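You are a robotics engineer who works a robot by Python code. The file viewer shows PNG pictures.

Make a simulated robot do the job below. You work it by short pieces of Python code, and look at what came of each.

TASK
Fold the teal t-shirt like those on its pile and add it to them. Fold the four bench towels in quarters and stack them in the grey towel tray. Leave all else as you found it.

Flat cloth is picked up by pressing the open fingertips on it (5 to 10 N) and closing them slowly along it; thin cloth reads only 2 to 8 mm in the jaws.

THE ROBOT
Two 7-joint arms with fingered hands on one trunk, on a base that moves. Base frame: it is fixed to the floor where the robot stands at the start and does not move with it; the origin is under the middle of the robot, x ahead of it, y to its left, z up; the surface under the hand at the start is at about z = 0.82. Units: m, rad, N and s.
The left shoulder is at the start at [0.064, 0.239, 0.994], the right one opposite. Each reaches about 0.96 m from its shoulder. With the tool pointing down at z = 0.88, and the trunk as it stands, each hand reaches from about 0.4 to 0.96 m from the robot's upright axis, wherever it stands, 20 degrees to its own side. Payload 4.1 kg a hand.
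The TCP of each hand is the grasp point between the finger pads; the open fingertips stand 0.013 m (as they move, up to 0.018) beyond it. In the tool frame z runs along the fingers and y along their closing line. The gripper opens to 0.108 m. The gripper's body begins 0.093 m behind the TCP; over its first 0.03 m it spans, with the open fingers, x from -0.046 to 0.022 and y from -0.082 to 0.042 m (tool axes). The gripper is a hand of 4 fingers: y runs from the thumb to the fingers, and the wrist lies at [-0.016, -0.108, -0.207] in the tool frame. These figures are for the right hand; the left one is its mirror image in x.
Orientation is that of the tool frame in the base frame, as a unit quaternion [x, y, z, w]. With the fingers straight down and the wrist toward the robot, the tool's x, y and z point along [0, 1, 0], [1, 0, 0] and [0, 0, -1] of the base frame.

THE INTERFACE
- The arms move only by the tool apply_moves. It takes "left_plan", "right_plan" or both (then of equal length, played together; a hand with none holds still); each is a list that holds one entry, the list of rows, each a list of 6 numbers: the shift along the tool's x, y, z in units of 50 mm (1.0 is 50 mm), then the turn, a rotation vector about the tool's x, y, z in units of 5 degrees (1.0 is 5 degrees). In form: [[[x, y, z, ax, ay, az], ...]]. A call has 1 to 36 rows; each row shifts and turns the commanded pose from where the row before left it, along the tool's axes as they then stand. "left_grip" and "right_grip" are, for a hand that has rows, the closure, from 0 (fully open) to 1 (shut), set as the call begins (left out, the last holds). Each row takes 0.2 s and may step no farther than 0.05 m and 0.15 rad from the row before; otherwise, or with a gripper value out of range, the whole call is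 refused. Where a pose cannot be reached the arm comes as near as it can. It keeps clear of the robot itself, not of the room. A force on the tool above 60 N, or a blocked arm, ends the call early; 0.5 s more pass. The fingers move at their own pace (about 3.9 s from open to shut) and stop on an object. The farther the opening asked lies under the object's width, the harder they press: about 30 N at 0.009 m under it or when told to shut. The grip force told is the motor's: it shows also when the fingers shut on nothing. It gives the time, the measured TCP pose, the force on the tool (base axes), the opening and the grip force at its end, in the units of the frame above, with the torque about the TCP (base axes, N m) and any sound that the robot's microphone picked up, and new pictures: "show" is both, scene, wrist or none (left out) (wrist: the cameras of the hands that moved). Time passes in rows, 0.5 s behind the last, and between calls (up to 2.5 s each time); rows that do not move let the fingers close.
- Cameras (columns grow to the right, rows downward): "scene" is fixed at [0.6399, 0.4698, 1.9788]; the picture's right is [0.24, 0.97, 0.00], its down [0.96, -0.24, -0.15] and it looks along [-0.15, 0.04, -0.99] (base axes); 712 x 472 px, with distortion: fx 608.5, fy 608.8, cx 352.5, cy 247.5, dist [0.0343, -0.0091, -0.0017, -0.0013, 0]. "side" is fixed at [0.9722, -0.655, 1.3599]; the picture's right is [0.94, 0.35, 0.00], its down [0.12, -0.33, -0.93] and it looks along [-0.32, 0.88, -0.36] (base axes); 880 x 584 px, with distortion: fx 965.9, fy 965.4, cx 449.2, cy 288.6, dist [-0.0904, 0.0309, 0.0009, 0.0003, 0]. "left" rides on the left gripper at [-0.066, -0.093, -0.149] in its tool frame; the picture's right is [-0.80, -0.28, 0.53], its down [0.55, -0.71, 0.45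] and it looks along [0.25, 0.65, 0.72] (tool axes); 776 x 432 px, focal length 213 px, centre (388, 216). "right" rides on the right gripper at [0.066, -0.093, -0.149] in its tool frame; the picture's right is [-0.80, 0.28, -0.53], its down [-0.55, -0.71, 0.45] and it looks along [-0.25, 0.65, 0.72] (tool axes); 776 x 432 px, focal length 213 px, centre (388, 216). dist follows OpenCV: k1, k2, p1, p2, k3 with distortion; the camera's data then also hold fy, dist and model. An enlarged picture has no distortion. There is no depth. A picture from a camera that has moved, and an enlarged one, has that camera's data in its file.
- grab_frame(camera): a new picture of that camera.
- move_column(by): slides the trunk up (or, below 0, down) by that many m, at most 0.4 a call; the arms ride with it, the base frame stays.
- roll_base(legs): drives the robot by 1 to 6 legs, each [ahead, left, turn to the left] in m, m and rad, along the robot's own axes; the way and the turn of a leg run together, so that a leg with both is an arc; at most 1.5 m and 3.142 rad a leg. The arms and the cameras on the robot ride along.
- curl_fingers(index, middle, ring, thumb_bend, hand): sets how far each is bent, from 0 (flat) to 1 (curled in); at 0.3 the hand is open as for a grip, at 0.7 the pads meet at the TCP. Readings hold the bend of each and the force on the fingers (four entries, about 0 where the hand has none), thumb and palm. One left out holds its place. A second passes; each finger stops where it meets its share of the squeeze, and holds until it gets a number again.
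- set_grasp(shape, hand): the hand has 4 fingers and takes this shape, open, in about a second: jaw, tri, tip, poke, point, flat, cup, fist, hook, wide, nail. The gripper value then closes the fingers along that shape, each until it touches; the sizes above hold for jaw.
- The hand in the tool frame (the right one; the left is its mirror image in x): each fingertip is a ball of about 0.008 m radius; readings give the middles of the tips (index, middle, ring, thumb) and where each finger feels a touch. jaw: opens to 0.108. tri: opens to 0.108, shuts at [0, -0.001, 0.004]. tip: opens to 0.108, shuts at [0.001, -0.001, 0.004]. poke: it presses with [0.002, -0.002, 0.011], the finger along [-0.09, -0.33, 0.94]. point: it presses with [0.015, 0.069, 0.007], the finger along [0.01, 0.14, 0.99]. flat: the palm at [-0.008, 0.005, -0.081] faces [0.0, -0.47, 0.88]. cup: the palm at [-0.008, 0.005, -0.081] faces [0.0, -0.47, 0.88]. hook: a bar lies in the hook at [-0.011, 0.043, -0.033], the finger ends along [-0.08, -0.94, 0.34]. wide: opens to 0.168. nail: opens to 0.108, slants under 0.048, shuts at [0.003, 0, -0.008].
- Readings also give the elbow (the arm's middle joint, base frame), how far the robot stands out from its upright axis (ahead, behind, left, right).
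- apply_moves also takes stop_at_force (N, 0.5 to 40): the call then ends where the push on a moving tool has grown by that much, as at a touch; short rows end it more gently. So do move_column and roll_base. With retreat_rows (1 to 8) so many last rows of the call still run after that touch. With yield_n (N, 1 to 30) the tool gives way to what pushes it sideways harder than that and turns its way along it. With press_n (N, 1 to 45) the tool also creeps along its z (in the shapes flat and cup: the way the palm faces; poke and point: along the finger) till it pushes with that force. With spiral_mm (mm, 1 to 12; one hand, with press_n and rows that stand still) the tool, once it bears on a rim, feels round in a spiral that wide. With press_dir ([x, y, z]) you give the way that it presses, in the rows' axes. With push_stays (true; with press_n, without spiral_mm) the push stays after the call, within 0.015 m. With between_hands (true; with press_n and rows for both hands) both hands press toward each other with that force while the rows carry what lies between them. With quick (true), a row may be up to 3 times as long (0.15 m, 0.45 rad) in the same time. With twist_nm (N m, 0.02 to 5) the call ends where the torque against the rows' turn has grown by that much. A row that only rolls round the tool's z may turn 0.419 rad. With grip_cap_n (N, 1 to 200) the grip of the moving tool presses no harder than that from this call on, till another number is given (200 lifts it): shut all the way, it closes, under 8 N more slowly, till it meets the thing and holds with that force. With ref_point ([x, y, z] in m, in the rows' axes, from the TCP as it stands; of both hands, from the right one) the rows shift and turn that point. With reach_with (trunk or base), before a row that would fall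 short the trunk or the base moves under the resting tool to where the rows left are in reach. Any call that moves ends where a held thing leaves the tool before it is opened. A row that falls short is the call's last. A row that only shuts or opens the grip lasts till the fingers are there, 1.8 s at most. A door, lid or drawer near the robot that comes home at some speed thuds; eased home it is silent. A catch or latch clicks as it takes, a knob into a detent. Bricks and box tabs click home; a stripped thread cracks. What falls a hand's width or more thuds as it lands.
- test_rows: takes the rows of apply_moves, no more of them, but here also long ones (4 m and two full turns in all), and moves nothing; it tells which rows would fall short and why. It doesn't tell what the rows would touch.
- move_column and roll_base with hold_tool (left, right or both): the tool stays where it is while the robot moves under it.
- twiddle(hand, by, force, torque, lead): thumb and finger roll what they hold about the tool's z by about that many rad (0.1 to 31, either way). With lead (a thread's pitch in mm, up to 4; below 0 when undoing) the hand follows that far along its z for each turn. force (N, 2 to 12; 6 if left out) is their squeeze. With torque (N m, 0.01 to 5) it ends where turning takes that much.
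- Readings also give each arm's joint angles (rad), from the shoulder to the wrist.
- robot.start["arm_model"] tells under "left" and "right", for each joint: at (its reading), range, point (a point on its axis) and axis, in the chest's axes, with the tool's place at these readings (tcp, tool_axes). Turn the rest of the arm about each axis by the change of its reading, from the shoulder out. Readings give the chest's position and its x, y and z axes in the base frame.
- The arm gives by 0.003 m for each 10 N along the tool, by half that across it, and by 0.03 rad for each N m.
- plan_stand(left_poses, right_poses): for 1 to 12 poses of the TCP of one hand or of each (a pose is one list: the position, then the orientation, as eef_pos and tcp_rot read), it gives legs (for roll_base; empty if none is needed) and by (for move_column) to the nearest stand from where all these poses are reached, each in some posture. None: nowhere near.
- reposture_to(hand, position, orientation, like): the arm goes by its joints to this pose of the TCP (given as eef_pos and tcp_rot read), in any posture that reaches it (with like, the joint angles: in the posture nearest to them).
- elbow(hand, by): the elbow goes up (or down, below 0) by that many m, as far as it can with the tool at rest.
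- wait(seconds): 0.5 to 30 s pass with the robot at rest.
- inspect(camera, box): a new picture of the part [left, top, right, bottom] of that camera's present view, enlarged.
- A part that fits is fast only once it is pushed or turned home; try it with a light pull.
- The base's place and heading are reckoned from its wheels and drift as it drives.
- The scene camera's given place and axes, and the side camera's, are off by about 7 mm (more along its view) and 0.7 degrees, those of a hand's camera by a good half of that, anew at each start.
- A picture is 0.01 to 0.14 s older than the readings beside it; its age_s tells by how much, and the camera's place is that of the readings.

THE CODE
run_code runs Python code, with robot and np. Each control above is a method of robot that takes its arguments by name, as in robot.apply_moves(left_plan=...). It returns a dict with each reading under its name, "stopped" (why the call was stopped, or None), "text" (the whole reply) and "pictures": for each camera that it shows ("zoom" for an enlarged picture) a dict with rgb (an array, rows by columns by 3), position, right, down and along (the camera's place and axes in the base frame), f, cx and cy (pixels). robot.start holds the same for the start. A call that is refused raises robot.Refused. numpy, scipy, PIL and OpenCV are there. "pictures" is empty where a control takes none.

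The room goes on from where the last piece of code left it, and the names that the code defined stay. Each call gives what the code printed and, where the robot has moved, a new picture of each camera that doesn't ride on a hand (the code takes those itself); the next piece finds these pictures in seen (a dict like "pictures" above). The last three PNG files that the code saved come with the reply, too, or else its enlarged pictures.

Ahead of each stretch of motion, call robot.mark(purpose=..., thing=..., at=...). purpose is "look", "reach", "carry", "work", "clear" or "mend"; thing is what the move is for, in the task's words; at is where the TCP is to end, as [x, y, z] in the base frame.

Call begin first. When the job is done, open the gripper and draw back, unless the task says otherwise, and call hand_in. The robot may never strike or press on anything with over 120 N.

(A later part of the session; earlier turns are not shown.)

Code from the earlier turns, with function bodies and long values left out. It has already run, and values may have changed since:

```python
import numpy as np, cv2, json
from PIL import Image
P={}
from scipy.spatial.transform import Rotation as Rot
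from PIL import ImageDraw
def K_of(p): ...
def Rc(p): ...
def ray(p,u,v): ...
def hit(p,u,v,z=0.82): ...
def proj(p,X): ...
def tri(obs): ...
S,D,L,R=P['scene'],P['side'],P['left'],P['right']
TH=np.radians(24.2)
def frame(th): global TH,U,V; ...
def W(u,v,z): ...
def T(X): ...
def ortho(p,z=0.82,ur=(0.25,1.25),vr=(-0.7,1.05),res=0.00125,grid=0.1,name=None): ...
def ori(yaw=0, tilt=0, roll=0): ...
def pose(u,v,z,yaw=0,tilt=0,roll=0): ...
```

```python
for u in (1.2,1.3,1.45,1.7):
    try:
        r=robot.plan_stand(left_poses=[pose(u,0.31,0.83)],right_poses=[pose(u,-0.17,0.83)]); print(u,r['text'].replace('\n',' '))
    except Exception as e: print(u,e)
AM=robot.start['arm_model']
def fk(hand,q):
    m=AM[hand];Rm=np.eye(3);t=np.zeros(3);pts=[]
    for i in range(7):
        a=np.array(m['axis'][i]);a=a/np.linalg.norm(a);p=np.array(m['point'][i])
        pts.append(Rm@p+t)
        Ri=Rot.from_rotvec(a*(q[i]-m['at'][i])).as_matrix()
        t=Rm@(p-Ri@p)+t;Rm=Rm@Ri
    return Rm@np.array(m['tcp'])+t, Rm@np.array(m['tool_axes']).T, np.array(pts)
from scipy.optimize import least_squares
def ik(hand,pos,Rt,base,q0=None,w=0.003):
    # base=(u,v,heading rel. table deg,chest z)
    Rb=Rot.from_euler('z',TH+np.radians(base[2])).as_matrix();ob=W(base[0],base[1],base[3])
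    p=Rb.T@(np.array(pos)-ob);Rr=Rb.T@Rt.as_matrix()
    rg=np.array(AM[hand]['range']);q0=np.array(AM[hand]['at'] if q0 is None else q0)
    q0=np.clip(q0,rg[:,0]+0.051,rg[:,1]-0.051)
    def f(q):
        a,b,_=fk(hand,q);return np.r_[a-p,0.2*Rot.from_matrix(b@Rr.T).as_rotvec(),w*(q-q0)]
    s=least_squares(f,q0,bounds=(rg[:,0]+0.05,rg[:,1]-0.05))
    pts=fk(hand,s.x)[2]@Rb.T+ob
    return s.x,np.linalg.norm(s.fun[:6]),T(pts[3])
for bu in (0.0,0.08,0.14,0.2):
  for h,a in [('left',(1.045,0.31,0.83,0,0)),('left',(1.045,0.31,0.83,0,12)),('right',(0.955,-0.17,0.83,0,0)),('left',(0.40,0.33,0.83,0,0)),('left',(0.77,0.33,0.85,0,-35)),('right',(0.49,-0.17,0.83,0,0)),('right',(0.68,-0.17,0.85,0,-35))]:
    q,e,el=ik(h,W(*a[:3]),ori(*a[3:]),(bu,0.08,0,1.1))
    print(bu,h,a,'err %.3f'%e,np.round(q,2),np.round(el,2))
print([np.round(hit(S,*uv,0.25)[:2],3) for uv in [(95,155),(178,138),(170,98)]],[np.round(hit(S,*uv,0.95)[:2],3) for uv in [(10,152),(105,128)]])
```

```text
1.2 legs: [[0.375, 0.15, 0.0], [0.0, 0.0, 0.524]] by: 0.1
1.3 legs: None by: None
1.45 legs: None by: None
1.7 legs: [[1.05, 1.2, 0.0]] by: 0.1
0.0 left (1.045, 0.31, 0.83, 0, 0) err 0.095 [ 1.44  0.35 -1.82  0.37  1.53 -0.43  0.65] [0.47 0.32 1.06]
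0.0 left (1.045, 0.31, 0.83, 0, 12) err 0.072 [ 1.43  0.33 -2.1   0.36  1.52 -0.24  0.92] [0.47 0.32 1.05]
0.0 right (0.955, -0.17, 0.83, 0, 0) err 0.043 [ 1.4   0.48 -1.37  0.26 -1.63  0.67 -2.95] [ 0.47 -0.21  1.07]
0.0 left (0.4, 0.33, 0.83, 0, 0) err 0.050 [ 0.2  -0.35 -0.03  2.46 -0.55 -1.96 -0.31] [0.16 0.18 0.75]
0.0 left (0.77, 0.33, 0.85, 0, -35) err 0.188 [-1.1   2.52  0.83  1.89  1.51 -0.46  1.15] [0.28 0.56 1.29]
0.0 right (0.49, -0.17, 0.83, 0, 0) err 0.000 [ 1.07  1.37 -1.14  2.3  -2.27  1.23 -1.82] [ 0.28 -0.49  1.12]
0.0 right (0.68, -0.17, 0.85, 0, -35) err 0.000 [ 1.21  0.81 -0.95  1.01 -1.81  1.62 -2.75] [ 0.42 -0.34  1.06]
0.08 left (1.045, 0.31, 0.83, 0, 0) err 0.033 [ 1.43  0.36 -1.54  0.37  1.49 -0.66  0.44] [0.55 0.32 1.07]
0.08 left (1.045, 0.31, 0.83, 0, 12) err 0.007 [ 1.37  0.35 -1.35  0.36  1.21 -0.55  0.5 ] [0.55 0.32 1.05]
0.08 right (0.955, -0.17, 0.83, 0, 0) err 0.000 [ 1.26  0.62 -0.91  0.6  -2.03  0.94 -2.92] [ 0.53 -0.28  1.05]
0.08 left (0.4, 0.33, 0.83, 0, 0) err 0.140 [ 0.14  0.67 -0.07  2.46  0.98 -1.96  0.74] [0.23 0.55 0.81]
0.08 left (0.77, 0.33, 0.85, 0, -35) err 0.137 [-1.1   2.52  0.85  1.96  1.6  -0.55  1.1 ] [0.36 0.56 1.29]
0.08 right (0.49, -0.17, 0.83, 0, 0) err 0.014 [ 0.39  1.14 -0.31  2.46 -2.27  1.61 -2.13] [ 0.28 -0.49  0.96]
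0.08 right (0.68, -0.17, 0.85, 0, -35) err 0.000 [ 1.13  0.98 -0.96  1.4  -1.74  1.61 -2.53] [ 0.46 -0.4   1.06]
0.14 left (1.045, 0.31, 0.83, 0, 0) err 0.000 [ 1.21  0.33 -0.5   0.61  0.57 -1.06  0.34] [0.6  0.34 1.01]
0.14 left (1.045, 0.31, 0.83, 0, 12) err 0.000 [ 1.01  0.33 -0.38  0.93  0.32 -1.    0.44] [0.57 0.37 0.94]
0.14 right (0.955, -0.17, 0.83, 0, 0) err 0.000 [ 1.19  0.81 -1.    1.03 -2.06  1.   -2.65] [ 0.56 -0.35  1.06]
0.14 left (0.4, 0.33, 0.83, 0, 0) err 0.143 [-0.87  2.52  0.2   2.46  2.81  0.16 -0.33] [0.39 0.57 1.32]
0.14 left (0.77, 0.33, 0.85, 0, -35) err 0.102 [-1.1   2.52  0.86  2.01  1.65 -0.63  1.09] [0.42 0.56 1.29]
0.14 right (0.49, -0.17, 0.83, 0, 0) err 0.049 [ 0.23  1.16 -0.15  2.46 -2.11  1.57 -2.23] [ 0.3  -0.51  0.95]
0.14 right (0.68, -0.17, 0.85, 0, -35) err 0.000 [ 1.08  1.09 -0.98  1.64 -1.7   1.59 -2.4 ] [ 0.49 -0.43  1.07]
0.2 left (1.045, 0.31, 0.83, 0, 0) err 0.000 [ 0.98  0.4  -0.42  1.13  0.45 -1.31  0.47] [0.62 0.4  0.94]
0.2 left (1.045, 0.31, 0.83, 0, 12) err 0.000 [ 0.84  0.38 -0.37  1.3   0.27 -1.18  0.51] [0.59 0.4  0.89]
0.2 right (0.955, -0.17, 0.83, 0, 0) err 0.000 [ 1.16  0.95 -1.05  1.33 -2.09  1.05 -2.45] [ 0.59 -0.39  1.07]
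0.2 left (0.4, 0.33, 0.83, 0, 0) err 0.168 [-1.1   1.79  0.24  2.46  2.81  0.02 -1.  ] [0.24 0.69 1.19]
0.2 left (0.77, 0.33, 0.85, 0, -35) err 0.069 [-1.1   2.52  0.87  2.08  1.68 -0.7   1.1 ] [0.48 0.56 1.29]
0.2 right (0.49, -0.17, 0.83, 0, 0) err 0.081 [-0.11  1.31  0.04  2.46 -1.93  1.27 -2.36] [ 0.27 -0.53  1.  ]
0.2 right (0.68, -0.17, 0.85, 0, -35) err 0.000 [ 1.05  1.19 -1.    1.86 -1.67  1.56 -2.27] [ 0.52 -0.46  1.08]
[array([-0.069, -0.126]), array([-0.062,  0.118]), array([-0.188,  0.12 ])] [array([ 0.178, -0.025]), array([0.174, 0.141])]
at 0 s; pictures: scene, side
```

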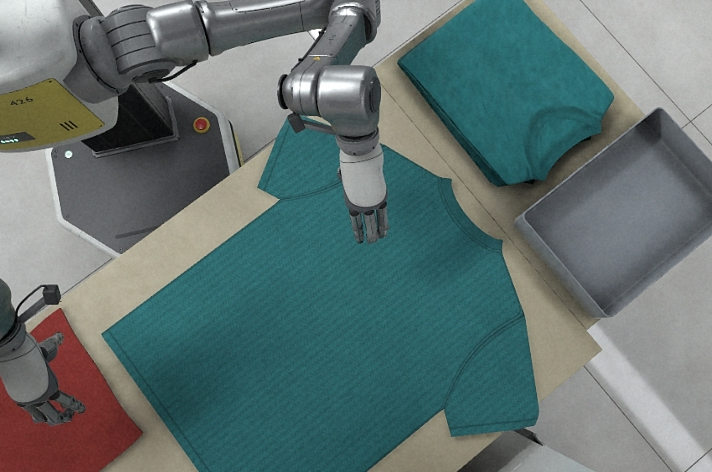

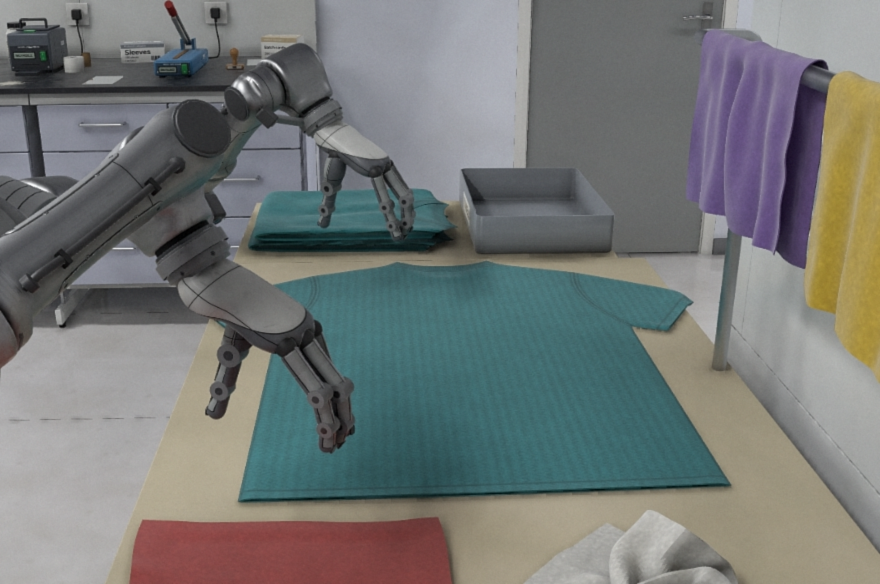

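```python
def chain(hand,wps,base,q0=None,n=4):
    q=np.array(AM[hand]['at'] if q0 is None else q0);worst=0;marg=9;rg=np.array(AM[hand]['range']);out=[]
    for a,b in zip(wps[:-1],wps[1:]):
        for s in np.linspace(0,1,n+1)[1:]:
            x=np.array(a)*(1-s)+np.array(b)*s
            q,e,el=ik(hand,W(*x[:3]),ori(*x[3:]),base,q)
            worst=max(worst,e)
        out.append((round(e,3),np.round(q,1).tolist(),np.round(el,2).tolist()))
    return worst,out,q
for cz in (1.1,1.2,1.28):
  for bu in (-0.04,0.02,0.08):
    wl,ol,ql=chain('left',[(0.408+bu,0.617,0.944+cz-0.993,0,0),(0.41,0.335,0.83,0,0),(0.58,0.335,0.96,0,-15),(0.73,0.335,0.85,0,-35)],(bu,0.08,0,cz))
    wr,orr,qr=chain('right',[(0.576+bu,0.088,0.94+cz-0.993,0,0),(0.505,-0.17,0.83,0,0),(0.58,-0.17,0.9,0,-15),(0.65,-0.17,0.85,0,-35)],(bu,0.08,0,cz))
    print(cz,bu,'%.3f %.3f'%(wl,wr),ol[0],orr[0])
for cz in (1.1,1.2,1.28):
  for bu in (0.14,0.2,0.26):
    wl,ol,ql=chain('left',[(0.73,0.335,0.9,0,-20),(1.04,0.31,0.83,0,0),(0.86,0.31,0.96,0,15),(0.72,0.31,0.86,0,30)],(bu,0.08,0,cz),q0=[0.9,0.9,-0.5,1.6,1.2,-1.4,0.6])
    wr,orr,qr=chain('right',[(0.65,-0.17,0.9,0,-20),(0.945,-0.17,0.83,0,0),(0.86,-0.17,0.9,0,15),(0.8,-0.17,0.85,0,30)],(bu,0.08,0,cz))
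    print(cz,bu,'%.3f %.3f'%(wl,wr),ol[0],orr[0])
def tips(r,h):
    Rr=Rot.from_quat(r[h+'_tcp_rot']);return np.array(r[h+'_eef_pos'])+Rr.apply(np.array(r[h+'_fingertips']))
def overlay(p,pts,box,sc=6):
    I=Image.fromarray(p['rgb']).crop(box).resize(((box[2]-box[0])*sc,(box[3]-box[1])*sc),Image.BICUBIC);d=ImageDraw.Draw(I)
    for X in pts:
        q=proj(p,X)[0];rad=p['f']*0.008/np.linalg.norm(X-p['position'])*sc
        x,y=(q[0]+0.5-box[0])*sc,(q[1]+0.5-box[1])*sc
        if np.isfinite(x): d.ellipse([x-rad,y-rad,x+rad,y+rad],outline=(255,0,0))
    return I
tl,tr=tips(robot.start,'left'),tips(robot.start,'right')
ims=[overlay(S,tl,(320,170,420,260)),overlay(S,tr,(0,320,110,440),5),overlay(D,tl,(305,170,425,255),5),overlay(D,tr,(190,370,370,465),4)]
M=Image.new('RGB',(1330,1050));M.paste(ims[0],(0,0));M.paste(ims[1],(610,0));M.paste(ims[2],(0,610));M.paste(ims[3],(610,610));M.save('m.png')
print(proj(S,tl),proj(S,tr),proj(D,tl),proj(D,tr))
```

```text
1.1 -0.04 0.187 0.000 (np.float64(0.011), [-1.1, 2.5, 0.4, 2.5, 0.2, -0.8, 2.3], [0.23, 0.57, 1.29]) (np.float64(0.0), [1.0, 1.3, -1.1, 2.1, -2.2, 1.2, -2.0], [0.25, -0.48, 1.1])
1.1 0.02 0.148 0.000 (np.float64(0.041), [-0.9, 2.5, 0.1, 2.5, -0.3, -0.6, 2.7], [0.27, 0.57, 1.31]) (np.float64(0.0), [1.0, 1.4, -1.1, 2.3, -2.3, 1.3, -1.8], [0.29, -0.49, 1.11])
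1.1 0.08 0.112 0.005 (np.float64(0.064), [-0.8, 2.5, -0.1, 2.5, -0.7, -0.5, 3.0], [0.32, 0.57, 1.32]) (np.float64(0.005), [0.5, 1.2, -0.4, 2.5, -2.3, 1.6, -2.1], [0.29, -0.5, 0.98])
1.2 -0.04 0.233 0.000 (np.float64(0.07), [-1.1, 2.5, 0.2, 2.4, -0.2, -0.6, 2.5], [0.23, 0.58, 1.38]) (np.float64(0.0), [0.9, 1.2, -1.2, 2.0, -2.5, 1.1, -1.9], [0.26, -0.47, 1.15])
1.2 0.02 0.195 0.000 (np.float64(0.063), [-1.1, 2.5, 0.1, 2.5, -0.3, -0.7, 2.6], [0.29, 0.58, 1.38]) (np.float64(0.0), [0.9, 1.3, -1.2, 2.2, -2.5, 1.2, -1.7], [0.3, -0.48, 1.16])
1.2 0.08 0.160 0.000 (np.float64(0.067), [-1.1, 2.5, 0.0, 2.5, -0.5, -0.7, 2.8], [0.35, 0.58, 1.38]) (np.float64(0.0), [0.8, 1.3, -1.2, 2.4, -2.6, 1.3, -1.6], [0.34, -0.49, 1.16])
1.28 -0.04 0.280 0.000 (np.float64(0.137), [-1.1, 2.5, 0.2, 2.3, -0.3, -0.5, 2.7], [0.23, 0.58, 1.46]) (np.float64(0.0), [0.8, 1.1, -1.3, 1.9, -2.6, 1.0, -1.8], [0.27, -0.46, 1.19])
1.28 0.02 0.244 0.000 (np.float64(0.129), [-1.1, 2.5, 0.1, 2.4, -0.4, -0.5, 2.7], [0.29, 0.58, 1.46]) (np.float64(0.0), [0.8, 1.2, -1.3, 2.1, -2.7, 1.1, -1.7], [0.31, -0.47, 1.19])
1.28 0.08 0.210 0.000 (np.float64(0.128), [-1.1, 2.5, -0.0, 2.4, -0.5, -0.6, 2.7], [0.35, 0.58, 1.46]) (np.float64(0.0), [0.6, 1.2, -1.2, 2.3, -2.8, 1.2, -1.7], [0.32, -0.49, 1.16])
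1.1 0.14 0.000 0.005 (np.float64(0.0), [1.2, 0.5, -0.9, 0.8, 0.9, -1.0, 0.5], [0.59, 0.38, 1.02]) (np.float64(0.0), [1.2, 0.8, -1.0, 1.1, -2.1, 1.0, -2.6], [0.55, -0.36, 1.06])
1.1 0.2 0.013 0.007 (np.float64(0.0), [1.1, 0.6, -0.8, 1.2, 0.7, -1.2, 0.7], [0.62, 0.46, 0.99]) (np.float64(0.0), [1.1, 1.0, -1.0, 1.4, -2.1, 1.1, -2.4], [0.58, -0.4, 1.07])
1.1 0.26 0.047 0.005 (np.float64(0.0), [0.9, 0.7, -0.8, 1.5, 0.7, -1.3, 0.8], [0.65, 0.5, 0.97]) (np.float64(0.0), [1.1, 1.1, -1.1, 1.6, -2.1, 1.1, -2.3], [0.61, -0.43, 1.08])
1.2 0.14 0.001 0.014 (np.float64(0.001), [1.2, 0.3, -1.0, 0.4, 1.0, -0.7, 0.4], [0.59, 0.33, 1.1]) (np.float64(0.0), [1.1, 0.8, -1.1, 1.0, -2.1, 0.8, -2.6], [0.55, -0.34, 1.11])
1.2 0.2 0.000 0.015 (np.float64(0.0), [1.0, 0.5, -0.9, 1.1, 0.6, -1.0, 0.7], [0.61, 0.43, 1.04]) (np.float64(0.0), [1.1, 0.9, -1.1, 1.3, -2.2, 0.9, -2.4], [0.58, -0.38, 1.12])
1.2 0.26 0.000 0.014 (np.float64(0.0), [0.8, 0.6, -0.8, 1.4, 0.6, -1.1, 0.8], [0.63, 0.48, 1.01]) (np.float64(0.0), [1.0, 1.0, -1.2, 1.5, -2.3, 0.9, -2.2], [0.62, -0.42, 1.14])
1.28 0.14 0.018 0.018 (np.float64(0.018), [1.2, 0.3, -1.7, 0.4, 1.5, -0.4, 0.6], [0.59, 0.32, 1.16]) (np.float64(0.0), [1.0, 0.7, -1.1, 0.8, -2.1, 0.7, -2.7], [0.55, -0.31, 1.15])
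1.28 0.2 0.000 0.019 (np.float64(0.0), [0.9, 0.4, -0.9, 0.9, 0.6, -0.8, 0.7], [0.6, 0.4, 1.09]) (np.float64(0.0), [1.0, 0.8, -1.2, 1.1, -2.2, 0.7, -2.4], [0.59, -0.36, 1.17])
1.28 0.26 0.000 0.020 (np.float64(0.0), [0.8, 0.5, -0.8, 1.2, 0.5, -1.0, 0.8], [0.62, 0.46, 1.06]) (np.float64(0.0), [1.0, 0.9, -1.3, 1.4, -2.4, 0.8, -2.1], [0.62, -0.4, 1.18])
[[360.8647 236.8869]
 [371.23   234.8184]
 [381.9694 232.0744]
 [352.0422 168.1182]] [[ 86.7919 408.9587]
 [ 75.4495 412.5827]
 [ 62.6497 415.6402]
 [ 63.3672 338.7354]] [[405.2044 242.1714]
 [410.7986 238.3658]
 [416.1382 232.0971]
 [331.6586 228.8039]] [[357.8629 437.2867]
 [349.4086 449.3429]
 [339.0996 455.0112]
 [227.8935 420.9143]]
at 0 s; pictures: m.png
```

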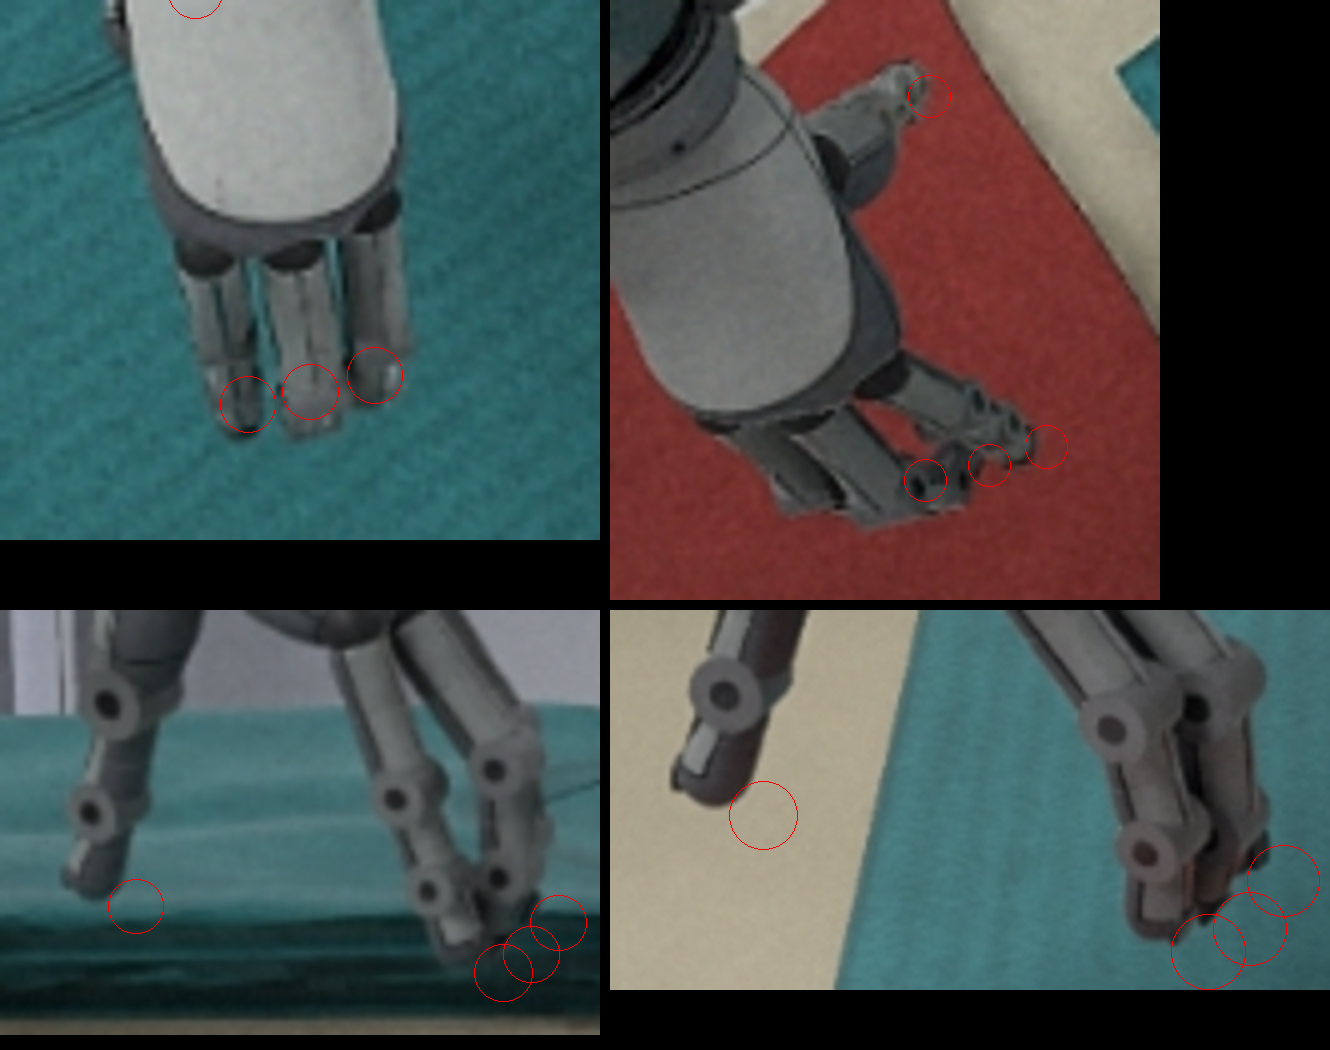

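```python
cams={'S':S,'D':D,'L':L,'R':R}
known=[('D',tl[3],324.1,221.9),('D',tl[0],397.1,235.5),('D',tr[3],217,410.5),('D',tr[2],327.5,444.5),('S',tr[3],59.1,337.5),('S',tr[0],81.1,408.1),('S',tl[0],359.5,237.5),
 ('L',tl[3],412.5,345.5),('R',tr[3],365,334),('R',tr[0],393.5,204.5),('L',tl[0],382.5,207)]
shared=[([('S',101.5,333.5),('D',238,500),('R',298.5,329)],0.004),([('D',731,484),('R',327.5,74.5),('L',447.5,35.5)],0.004),([('S',451,178.5),('D',397,262),('L',329,374.5)],0.004),
([('S',502,239.5),('D',488,262),('L',298,298.5)],0.004),([('S',451.5,436),('D',668,330)],0.004),([('S',444.5,409),('D',632,326)],0.004),([('S',279.5,199),('L',604,292)],0.004),([('S',257,187.5),('L',697,310)],0.004),
([('S',61,308),('D',141,519.5),('R',322,429)],0.003),([('S',143,432),('D',438,517.5),('R',341,191)],0.003),([('S',602,350),('D',644,258)],0.0)]
def corr(p,x):
    q=dict(p);Rr=Rot.from_rotvec(x[:3])
    for k in('right','down','along'): q[k]=Rr.apply(p[k])
    q['position']=np.array(p['position'])+x[3:6];return q
names='SDLR'
def resid(x):
    C={n:corr(cams[n],x[6*i:6*i+6]) for i,n in enumerate(names)};zt=x[24];o=[]
    for n,X,u,v in known:o+=list((proj(C[n],X)[0]-[u,v])/1.2)
    for j,(obs,dz) in enumerate(shared):
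        X=np.array([x[25+2*j],x[26+2*j],zt+dz])
        for n,u,v in obs:o+=list((proj(C[n],X)[0]-[u,v])/1.0)
    for i,n in enumerate(names):
        s=1 if n in'SD' else 0.6
        o+=list(x[6*i:6*i+3]/(0.009*s))+list(x[6*i+3:6*i+6]/(0.006*s))
    o.append((zt-0.82)/0.005);return np.array(o)
x0=np.r_[np.zeros(24),0.82,np.concatenate([hit(cams[o[0][0]],*o[0][1:])[:2] for o,_ in shared])]
sol=least_squares(resid,x0,loss='soft_l1');print(np.round(sol.fun,1));X=sol.x
print(X[:24].reshape(4,6),X[24])
for j in range(len(shared)):print(T([X[25+2*j],X[26+2*j],0])[:2])
CX={'scene':X[0:6],'side':X[6:12]}
HX={}
for h,i in (('left',2),('right',3)):
    Rt=Rot.from_quat(robot.start[h+'_tcp_rot']);Rp=Rc(P[h])
    HX[h]=np.r_[Rp@X[6*i:6*i+3],Rp@X[6*i+3:6*i+6]]
def fix(name,p):
    if name in CX: return corr(p,CX[name])
    Rp=Rc(p);return corr(p,np.r_[Rp.T@HX[name][:3],Rp.T@HX[name][3:]])
def cam(name): return fix(name,robot.grab_frame(camera=name)['pictures'][name])
rng=np.random.default_rng(0)
for cz,bu,bv in [(1.1,-0.02,0.08),(1.2,0.0,0.08),(1.28,0.04,0.08),(1.2,0.0,0.0)]:
    sols=[]
    for k in range(10):
        rg=np.array(AM['left']['range']);q,e,el=ik('left',W(0.41,0.335,0.83),ori(),(bu,bv,0,cz),rng.uniform(rg[:,0],rg[:,1])*0.6,w=0.0005)
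        if e<0.002:sols.append((np.round(q,1).tolist(),np.round(el,2).tolist()))
    print(cz,bu,bv,len(sols));[print('   ',s) for s in sols[:4]]
```

```text
[-0.3  0.2 -0.1  0.6 -0.5 -0.8 -0.3 -0.2 -0.3 -0.2  0.3  0.1  0.1 -0.
 -0.4 -0.4  0.9 -1.3 -0.6  0.3  0.5  2.4 -0.4  0.3  0.2 -0.6  0.1  0.2
 -0.2  0.1  0.5 -0.7  0.   0.2  0.1  0.3 -0.7 -0.6 -0.2 -0.2 -0.6  0.8
 -0.2 -1.3 -0.5  0.2  0.2 -0.  -0.1  0.4 -0.5 -0.4  0.5 -0.5  0.5 -0.1
  0.1 -0.2  0.6 -0.2  0.1 -0.2 -0.4 -0.   2.   1.2 -0.2  0.7  0.6  0.2
 -0.   0.8 -0.5  0.4 -0.1 -0.6  0.5  0.5 -0.   0.1  1.1  0.   0.8 -1.4
  0.7 -1.5 -0.3  0.6 -0.4 -1.3  0.3  0.2  0.3  1.3  0.3  0.1  0.1  0.8
 -0.1 -1.1 -0.2  1.5  0.2]
[[-0.0001  0.0013  0.0099  0.      0.0046 -0.0085]
 [ 0.0059 -0.0133 -0.0023  0.0036 -0.0025 -0.0078]
 [ 0.0014  0.001   0.0018  0.0048  0.0009  0.0005]
 [ 0.0007  0.0042 -0.0004 -0.004  -0.0007  0.0053]] 0.8209091745224293
[ 0.479 -0.187]
[ 0.9729 -0.1839]
[0.6469 0.5133]
[0.7993 0.5127]
[1.0197 0.2101]
[0.974  0.2296]
[0.4757 0.2277]
[0.4309 0.2072]
[ 0.3934 -0.2192]
[ 0.672  -0.2258]
[1.0706 0.5285]
1.1 -0.02 0.08 5
    ([0.3, 1.1, -0.3, 2.5, -2.3, 1.6, -2.2], [0.18, 0.65, 0.95])
    ([2.1, -0.3, 2.5, 2.5, -0.8, -1.3, -1.9], [0.36, 0.07, 1.21])
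    ([0.4, 1.2, -0.3, 2.5, -2.3, 1.6, -2.1], [0.18, 0.66, 0.97])
    ([0.4, 1.2, -0.4, 2.5, -2.3, 1.5, -2.1], [0.18, 0.66, 0.98])
1.2 0.0 0.08 0
1.28 0.04 0.08 4
    ([-0.3, 0.5, -0.5, 2.4, -0.1, -1.3, 0.6], [0.0, 0.48, 0.95])
    ([0.2, 1.2, -1.3, 2.4, -0.2, -1.2, 1.6], [0.17, 0.65, 1.11])
    ([-0.4, 0.3, -0.4, 2.4, -0.1, -1.4, 0.4], [-0.01, 0.42, 0.93])
    ([-0.3, 0.6, -0.6, 2.4, -0.1, -1.3, 0.8], [0.02, 0.52, 0.97])
1.2 0.0 0.0 7
    ([0.9, 1.6, -1.9, 2.5, -0.1, -0.9, 1.9], [0.18, 0.61, 1.22])
    ([0.2, -0.4, 0.5, 2.5, -0.1, -1.9, -0.6], [0.15, 0.12, 0.85])
    ([1.5, -0.4, 2.2, 2.4, -0.5, -1.7, -1.8], [0.41, 0.04, 1.12])
    ([0.9, 1.6, -1.9, 2.5, -0.1, -0.9, 1.9], [0.18, 0.61, 1.22])
at 0 s; pictures: none, as the robot has not moved
```

```python
S,D,L,R=[fix(n,P[n]) for n in ('scene','side','left','right')]
ZT=0.821
NAT=np.array([0.5,0.7,-0.6,1.6,0.4,-1.1,0.6])
def ik2(hand,pos,Rt,base,q0,nat=NAT):
    Rb=Rot.from_euler('z',TH+np.radians(base[2])).as_matrix();ob=W(base[0],base[1],base[3])
    p=Rb.T@(np.array(pos)-ob);Rr=Rb.T@Rt.as_matrix();rg=np.array(AM[hand]['range'])
    q0=np.clip(q0,rg[:,0]+0.031,rg[:,1]-0.031)
    def f(q):
        a,b,_=fk(hand,q);return np.r_[a-p,0.2*Rot.from_matrix(b@Rr.T).as_rotvec(),0.002*(q-nat)]
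    s=least_squares(f,q0,bounds=(rg[:,0]+0.03,rg[:,1]-0.03))
    return s.x,np.linalg.norm(s.fun[:6]),T((fk(hand,s.x)[2]@Rb.T+ob)[3])
NATF=NAT*np.array([1,1,1,1,1,-1,1])-np.array([0,0,0,0,np.pi,0,np.pi])
def check(hand,wps,base,flip=None):
    if flip is None: flip=(hand=='right')
    nat=NATF if flip else NAT;q=nat.copy();o=[]
    for x in wps:
        q,e,el=ik2(hand,W(*x[:3]),ori(*x[3:]),base,q,nat);o.append('%.3f %s'%(e,np.round(q,1).tolist()))
    return ' | '.join(o)
for b in [(0,0.03,0,1.2),(0.0,0.03,0,1.25),(0.03,0.03,0,1.28),(-0.02,0.05,0,1.22)]:
    print(b);print('  L',check('left',[(0.41,0.335,0.83,0,0),(0.58,0.335,0.98,0,-15),(0.73,0.335,0.85,0,-35)],b))
    print('  R',check('right',[(0.505,-0.165,0.83,0,0),(0.58,-0.165,0.9,0,-15),(0.65,-0.165,0.85,0,-35)],b))
ortho(S,z=0.825,ur=(0.3,1.15),vr=(-0.3,0.6),res=0.0008,grid=0.05,name='o1.png')
ortho(L,z=0.825,ur=(0.3,0.7),vr=(0.1,0.6),res=0.0006,grid=0.05,name='o2.png')
print('pile collar tips',T(tri([(S,380+443/2.38,428/2.38),(D,235+817/3.667,176+298/3.667)])[0]))
z=robot.inspect(camera='scene',box=[380,0,640,200])['pictures']['zoom'];z=fix('scene',z)
z2=fix('side',robot.inspect(camera='side',box=[235,180,475,270])['pictures']['zoom'])
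for a,b in [((443,428),(817,298)),((570,316),(783,214)),((92,148),(76,330))]:
    X_,e=tri([(z,*a),(z2,*b)]);print(T(X_),e)
ortho(S,z=0.872,ur=(0.3,1.1),vr=(0.45,1.0),res=0.0008,grid=0.05,name='o3.png')
```

```text
(0, 0.03, 0, 1.2)
  L 0.001 [1.1, 1.5, -2.1, 2.5, -0.2, -1.0, 2.0] | 0.000 [0.6, 0.9, -0.4, 2.1, 1.0, -1.8, 0.9] | 0.000 [1.0, 0.5, -0.6, 0.9, 0.9, -1.7, 0.3]
  R 0.000 [0.4, 0.8, -0.5, 2.2, -2.7, 1.5, -2.3] | 0.000 [0.7, 0.8, -0.5, 1.8, -2.3, 1.7, -2.4] | 0.000 [0.9, 0.6, -0.5, 1.1, -2.3, 1.8, -2.7]
(0.0, 0.03, 0, 1.25)
  L 0.000 [-0.2, 0.8, -0.5, 2.4, 0.1, -1.3, 0.8] | 0.000 [0.6, 0.9, -0.4, 2.1, 0.9, -1.7, 0.8] | 0.000 [1.0, 0.5, -0.6, 0.8, 0.9, -1.5, 0.3]
  R 0.000 [0.3, 0.8, -0.5, 2.1, -2.8, 1.4, -2.3] | 0.000 [0.7, 0.7, -0.5, 1.8, -2.4, 1.6, -2.4] | 0.000 [0.9, 0.5, -0.5, 1.1, -2.4, 1.7, -2.8]
(0.03, 0.03, 0, 1.28)
  L 0.000 [-0.3, 0.8, -0.5, 2.4, 0.0, -1.2, 0.8] | 0.000 [0.5, 0.9, -0.4, 2.2, 0.8, -1.7, 0.9] | 0.000 [0.9, 0.5, -0.6, 1.0, 0.8, -1.6, 0.4]
  R 0.000 [0.2, 0.8, -0.6, 2.2, -2.8, 1.4, -2.3] | 0.000 [0.6, 0.8, -0.5, 1.8, -2.4, 1.6, -2.4] | 0.000 [0.8, 0.5, -0.5, 1.2, -2.3, 1.6, -2.7]
(-0.02, 0.05, 0, 1.22)
  L 0.000 [-0.1, 0.8, -0.5, 2.4, 0.2, -1.4, 0.9] | 0.000 [0.7, 0.9, -0.4, 2.1, 0.9, -1.8, 0.9] | 0.000 [1.1, 0.4, -0.6, 0.7, 0.9, -1.6, 0.3]
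  R 0.000 [0.4, 0.8, -0.5, 2.1, -2.7, 1.4, -2.3] | 0.000 [0.7, 0.8, -0.5, 1.7, -2.3, 1.6, -2.5] | 0.000 [0.9, 0.5, -0.5, 1.0, -2.3, 1.7, -2.8]
pile collar tips [0.7758 0.7172 0.7603]
[0.7611 0.6486 0.842 ] [0.0016 0.0016]
[0.7537 0.7888 0.845 ] [0.0012 0.0012]
[0.4093 0.5706 0.8536] [0.0007 0.0007]
at 0 s; pictures: o1.png, o2.png, o3.png
```

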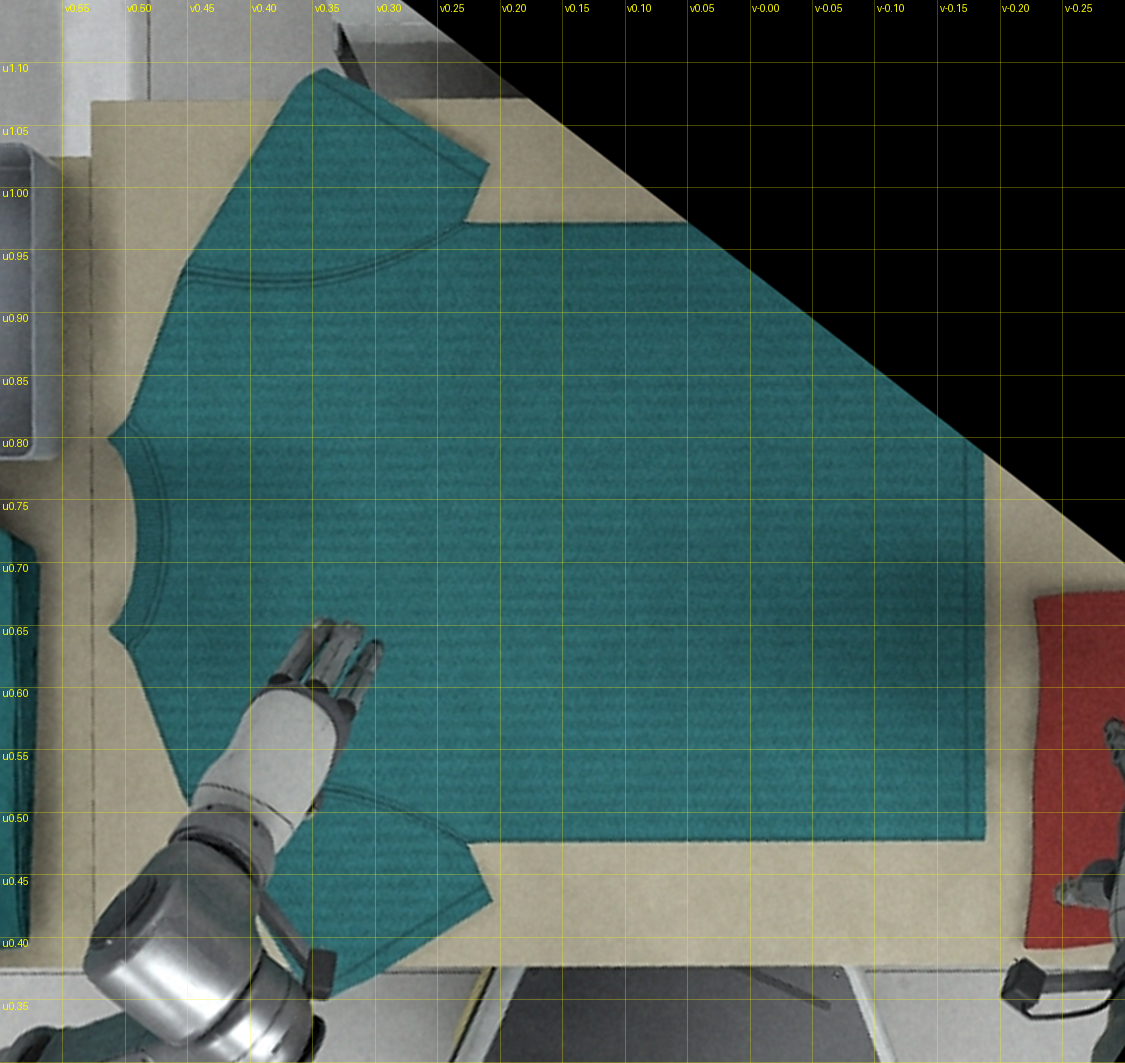

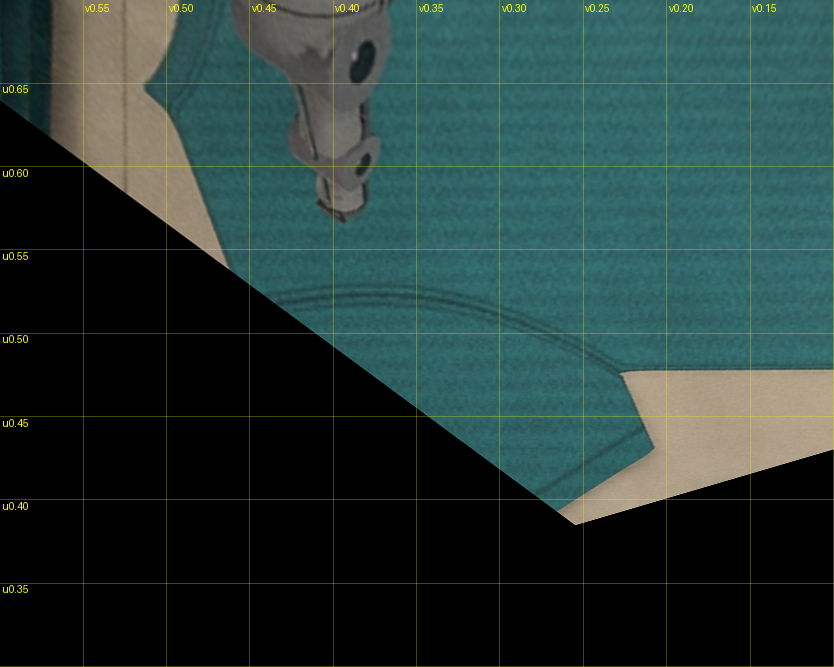

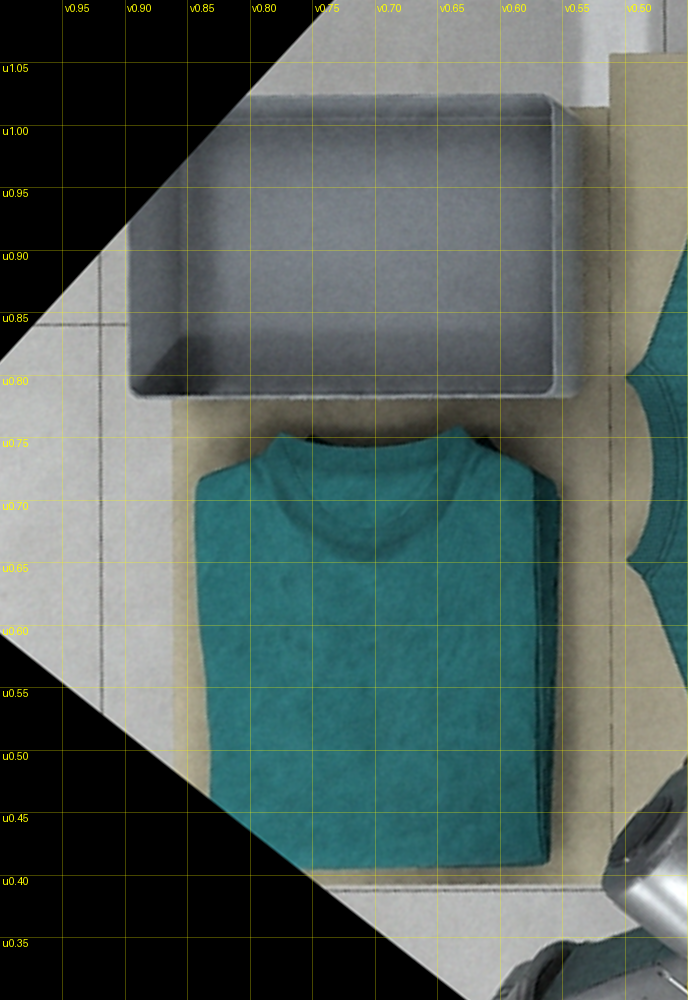

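```python
ST=dict(robot.start)
def upd(r,show=True):
    ST.update({k:v for k,v in r.items() if k not in('pictures','text')})
    if show: rep(r)
    return r
def rep(r=None):
    r=r or ST
    print('t',r.get('clock'),'stopped',r.get('stopped'))
    for h in('left','right'):
        print(' ',h[0],np.round(T(ST[h+'_eef_pos']),4),'F',np.round(T(ST[h+'_contact_force']),1),'gap',ST[h+'_finger_gap'],'gf',ST[h+'_grip_force'],'ff',ST[h+'_finger forces'],'q',np.round(ST[h+'_joint angles'],1))
def cur(h): return T(ST[h+'_eef_pos']),Rot.from_quat(ST[h+'_tcp_rot'])
def basepose():
    x,y,a=ST['robot x, y, heading'];t=T([x,y,0]);return t[0],t[1],np.degrees(a-TH),ST['chest position'][2]
def leg_to(u,v,hd=0):
    x,y,a=ST['robot x, y, heading'];d=W(u,v,0)[:2]-[x,y];da=TH+np.radians(hd)-a
    # arc leg: body-frame velocity constant
    c,s=np.cos(a),np.sin(a);db=np.array([c*d[0]+s*d[1],-s*d[0]+c*d[1]])
    if abs(da)>1e-3:
        Vm=np.array([[np.sin(da),-(1-np.cos(da))],[1-np.cos(da),np.sin(da)]])/da;db=np.linalg.solve(Vm,db)
    return [float(db[0]),float(db[1]),float(da)]
def rows_from(h,path):
    p,Rr=cur(h);p=W(*p);rows=[]
    for x,Q in path:
        x=W(*x);rows.append([float(a) for a in np.r_[Rr.inv().apply(x-p)/0.05,np.degrees((Rr.inv()*Q).as_rotvec())/5]]);p,Rr=x,Q
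    return rows
from scipy.interpolate import PchipInterpolator,CubicSpline
from scipy.spatial.transform import Slerp
def smooth(paths,ds=0.035,da=0.12,n=None,ease=True,start=None):
    # paths: {hand:[(pos,Rot),...]} same number of waypoints; returns sampled paths
    full={h:[(start or {}).get(h) or cur(h)]+[(np.array(x,float),Q) for x,Q in w] for h,w in paths.items()}
    m=len(next(iter(full.values())));seg=np.zeros(m-1)
    for w in full.values():
        for i in range(m-1): seg[i]=max(seg[i],np.linalg.norm(w[i+1][0]-w[i][0])/ds,(w[i][1].inv()*w[i+1][1]).magnitude()/da,1e-3)
    t=np.r_[0,np.cumsum(seg)]
    N=n or max(2,int(np.ceil(t[-1]*1.1))+(1 if ease else 0))
    wts=np.ones(N)
    if ease and N>=5: wts[0]=0.6;wts[-1]=0.45;wts[-2]=0.85
    s=np.minimum(np.cumsum(wts)/wts.sum()*t[-1],t[-1]);out={}
    for h,w in full.items():
        f=PchipInterpolator(t,np.array([a for a,_ in w]));sl=Slerp(t,Rot.concatenate([b for _,b in w]))
        out[h]=[(f(x),sl(x)) for x in s]
    return out
def test(paths):
    kw={h+'_plan':[rows_from(h,p)[:36]] for h,p in paths.items()}
    r=robot.test_rows(**kw);print('TEST',len(next(iter(paths.values()))),r['text'][:900]);return r
def run(paths,grip=None,show=True,**kw):
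    n=len(next(iter(paths.values())));r=None
    for i in range(0,n,36):
        k={h+'_plan':[rows_from(h,p[i:i+36])] for h,p in paths.items()}
        for h,g in (grip or {}).items(): k[h+'_grip']=g
        r=upd(robot.apply_moves(**k,**kw),False)
        if r['stopped']: break
    if show: rep(r)
    return r
def mark(purpose,thing,at): robot.mark(purpose=purpose,thing=thing,at=[float(a) for a in W(*at)])
def gv(gap): return float(np.clip(1-gap/0.108,0,1))
mark('reach','teal t-shirt',(0.41,0.335,0.84))
upd(robot.move_column(by=0.27))
r=upd(robot.roll_base(legs=[leg_to(0.02,0.03,0)]));print(basepose());print(r['text'])
```

```text
t 3.9 stopped None
  l [0.5925 0.3224 1.2134] F [0.  0.1 2.3] gap 0.1076 gf 0.1 ff [0.0, 0.0, 0.1, 0.1, 0.0, 0.1] q [-0.3  1.4  0.9  2.3  1.5 -1.6  0.5]
  r [ 0.5295 -0.2285  1.2077] F [ 0.3 -0.9  0.3] gap 0.1079 gf 0.0 ff [0.0, 0.0, 0.0, 0.0, 0.0, 0.0] q [ 1.6  0.7 -1.   1.8 -2.   1.8 -1.8]
t 5.7 stopped None
  l [0.4292 0.5634 1.2146] F [0.  1.7 3.3] gap 0.1076 gf 0.0 ff [0.0, 0.0, 0.0, 0.0, 0.0, 0.0] q [-0.3  1.4  0.9  2.3  1.5 -1.6  0.5]
  r [0.5972 0.0342 1.2081] F [1.8 2.7 0.6] gap 0.1079 gf 0.2 ff [0.0, 0.1, 0.0, 0.0, 0.0, 0.0] q [ 1.6  0.7 -1.   1.8 -2.   1.8 -1.8]
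(np.float64(0.02087872343837166), np.float64(0.027673252566042715), np.float64(0.15070629305998745), 1.2618)
clock: 5.7
left_eef_pos: [0.1605, 0.6898, 1.2146]
left_tcp_rot: [0.543, 0.84, -0.001, 0.001]
left_contact_force: [-0.7, 1.6, 3.3]
left_wrist_torque: [-0.24, 0.19, -0.26]
left_finger_gap: 0.1076
left_grip_force: 0.0
left_shape: jaw
left_bend: [0.3, 0.3, 0.3, 0.3]
left_finger forces: [0.0, 0.0, 0.0, 0.0, 0.0, 0.0]
left_fingertips: [[-0.0091, 0.0609, 0.0039], [0.0092, 0.0618, 0.0037], [0.0281, 0.0623, -0.0001], [0.006, -0.0613, 0.0018]]
left_joint angles: [-0.286, 1.36, 0.925, 2.281, 1.522, -1.616, 0.483]
left_elbow: [-0.214, 0.612, 1.209]
right_eef_pos: [0.5307, 0.276, 1.2081]
right_tcp_rot: [0.543, 0.84, -0.001, -0.001]
right_contact_force: [0.5, 3.2, 0.6]
right_wrist_torque: [-0.64, 0.17, -0.3]
right_finger_gap: 0.1079
right_grip_force: 0.2
right_shape: jaw
right_bend: [0.3, 0.3, 0.3, 0.3]
right_finger forces: [0.0, 0.1, 0.0, 0.0, 0.0, 0.0]
right_fingertips: [[0.0098, 0.0612, 0.0033], [-0.0097, 0.0623, 0.0046], [-0.0285, 0.0619, -0.0001], [-0.0071, -0.0615, 0.0024]]
right_joint angles: [1.616, 0.686, -0.967, 1.777, -2.0, 1.751, -1.824]
right_elbow: [0.56, -0.087, 1.352]
trunk travel left (down, up): [-0.769, 0.171]
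robot x, y, heading: [0.0077, 0.0338, 0.425]
stands out: [0.66, 0.29, 0.69, 0.4]
chest position: [0.0105, 0.0366, 1.2618]
chest axes: [[0.9122, 0.4098, -0.0034], [-0.4098, 0.9122, -0.0009], [0.0027, 0.0022, 1.0]]
at 6 s; pictures: scene, side
```

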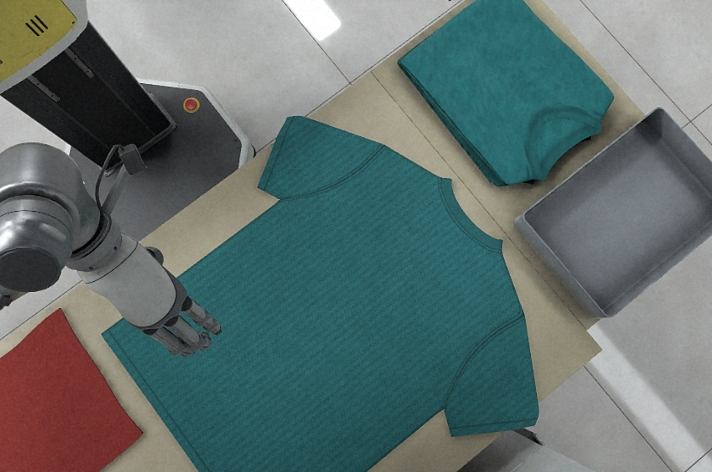

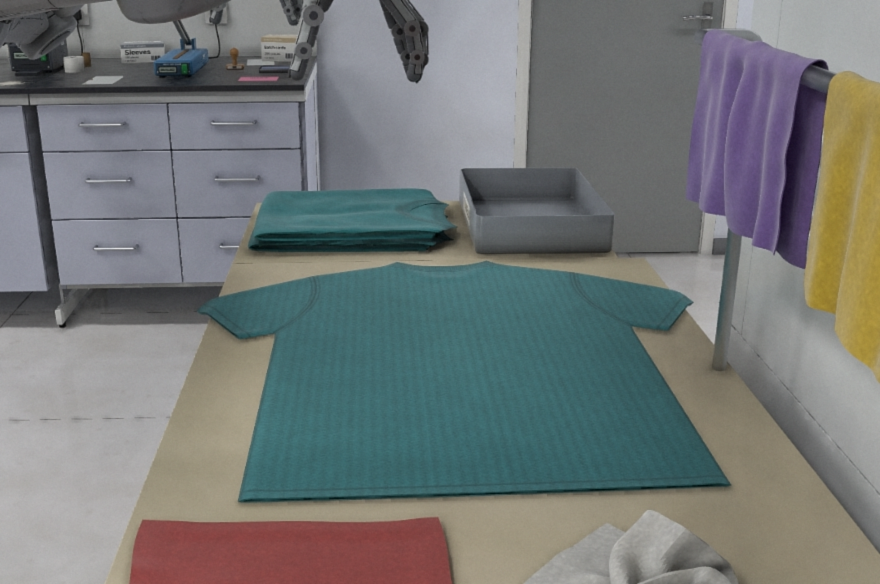

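```python
S1,D1,L1,R1=[cam(n) for n in('scene','side','left','right')]
a=ortho(S1,z=0.825,ur=(0.3,1.15),vr=(-0.65,0.65),res=0.0015);b=ortho(R1,z=0.825,ur=(0.3,1.15),vr=(-0.65,0.65),res=0.0015);c=ortho(L1,z=0.825,ur=(0.3,1.15),vr=(-0.65,0.65),res=0.0015)
M=Image.new('RGB',(a.width*2,a.height*2));M.paste(a,(0,0));M.paste(b,(a.width,0));M.paste(c,(0,a.height));M.paste(Image.blend(a,c,0.5),(a.width,a.height));M.save('m.png')
Image.fromarray(R1['rgb']).resize((1552,864),Image.LANCZOS).save('r.png')
Image.fromarray(L1['rgb']).resize((1552,864),Image.LANCZOS).save('l.png')
pa=smooth({'left':[((0.42,0.37,0.93),ori(-10)),((0.412,0.345,0.85),ori(-10))],'right':[((0.50,-0.14,0.93),ori(20)),((0.503,-0.155,0.85),ori(20))]},ds=0.04)
test(pa)
```

```text
TEST 13 left hand would fall short: row 5, 6, 7, 8, 9, 10 (row 5: joint 1, 4 at its end (1 is at the shoulder); short by 0.037 m and 0.017 rad; another posture of the arm reaches the last pose; with reach_with the robot looks for a place from which the rows are in reach)
left fingertips at the last pose, as now bent (base frame): [[0.294, 0.489, 0.847], [0.291, 0.508, 0.847], [0.286, 0.526, 0.851], [0.172, 0.475, 0.849]]
right fingertips at the last pose, as now bent (base frame): [[0.559, 0.113, 0.847], [0.572, 0.1, 0.847], [0.585, 0.087, 0.851], [0.482, 0.017, 0.849]]
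at 6 s; pictures: scene, side, m.png, r.png, l.png
```

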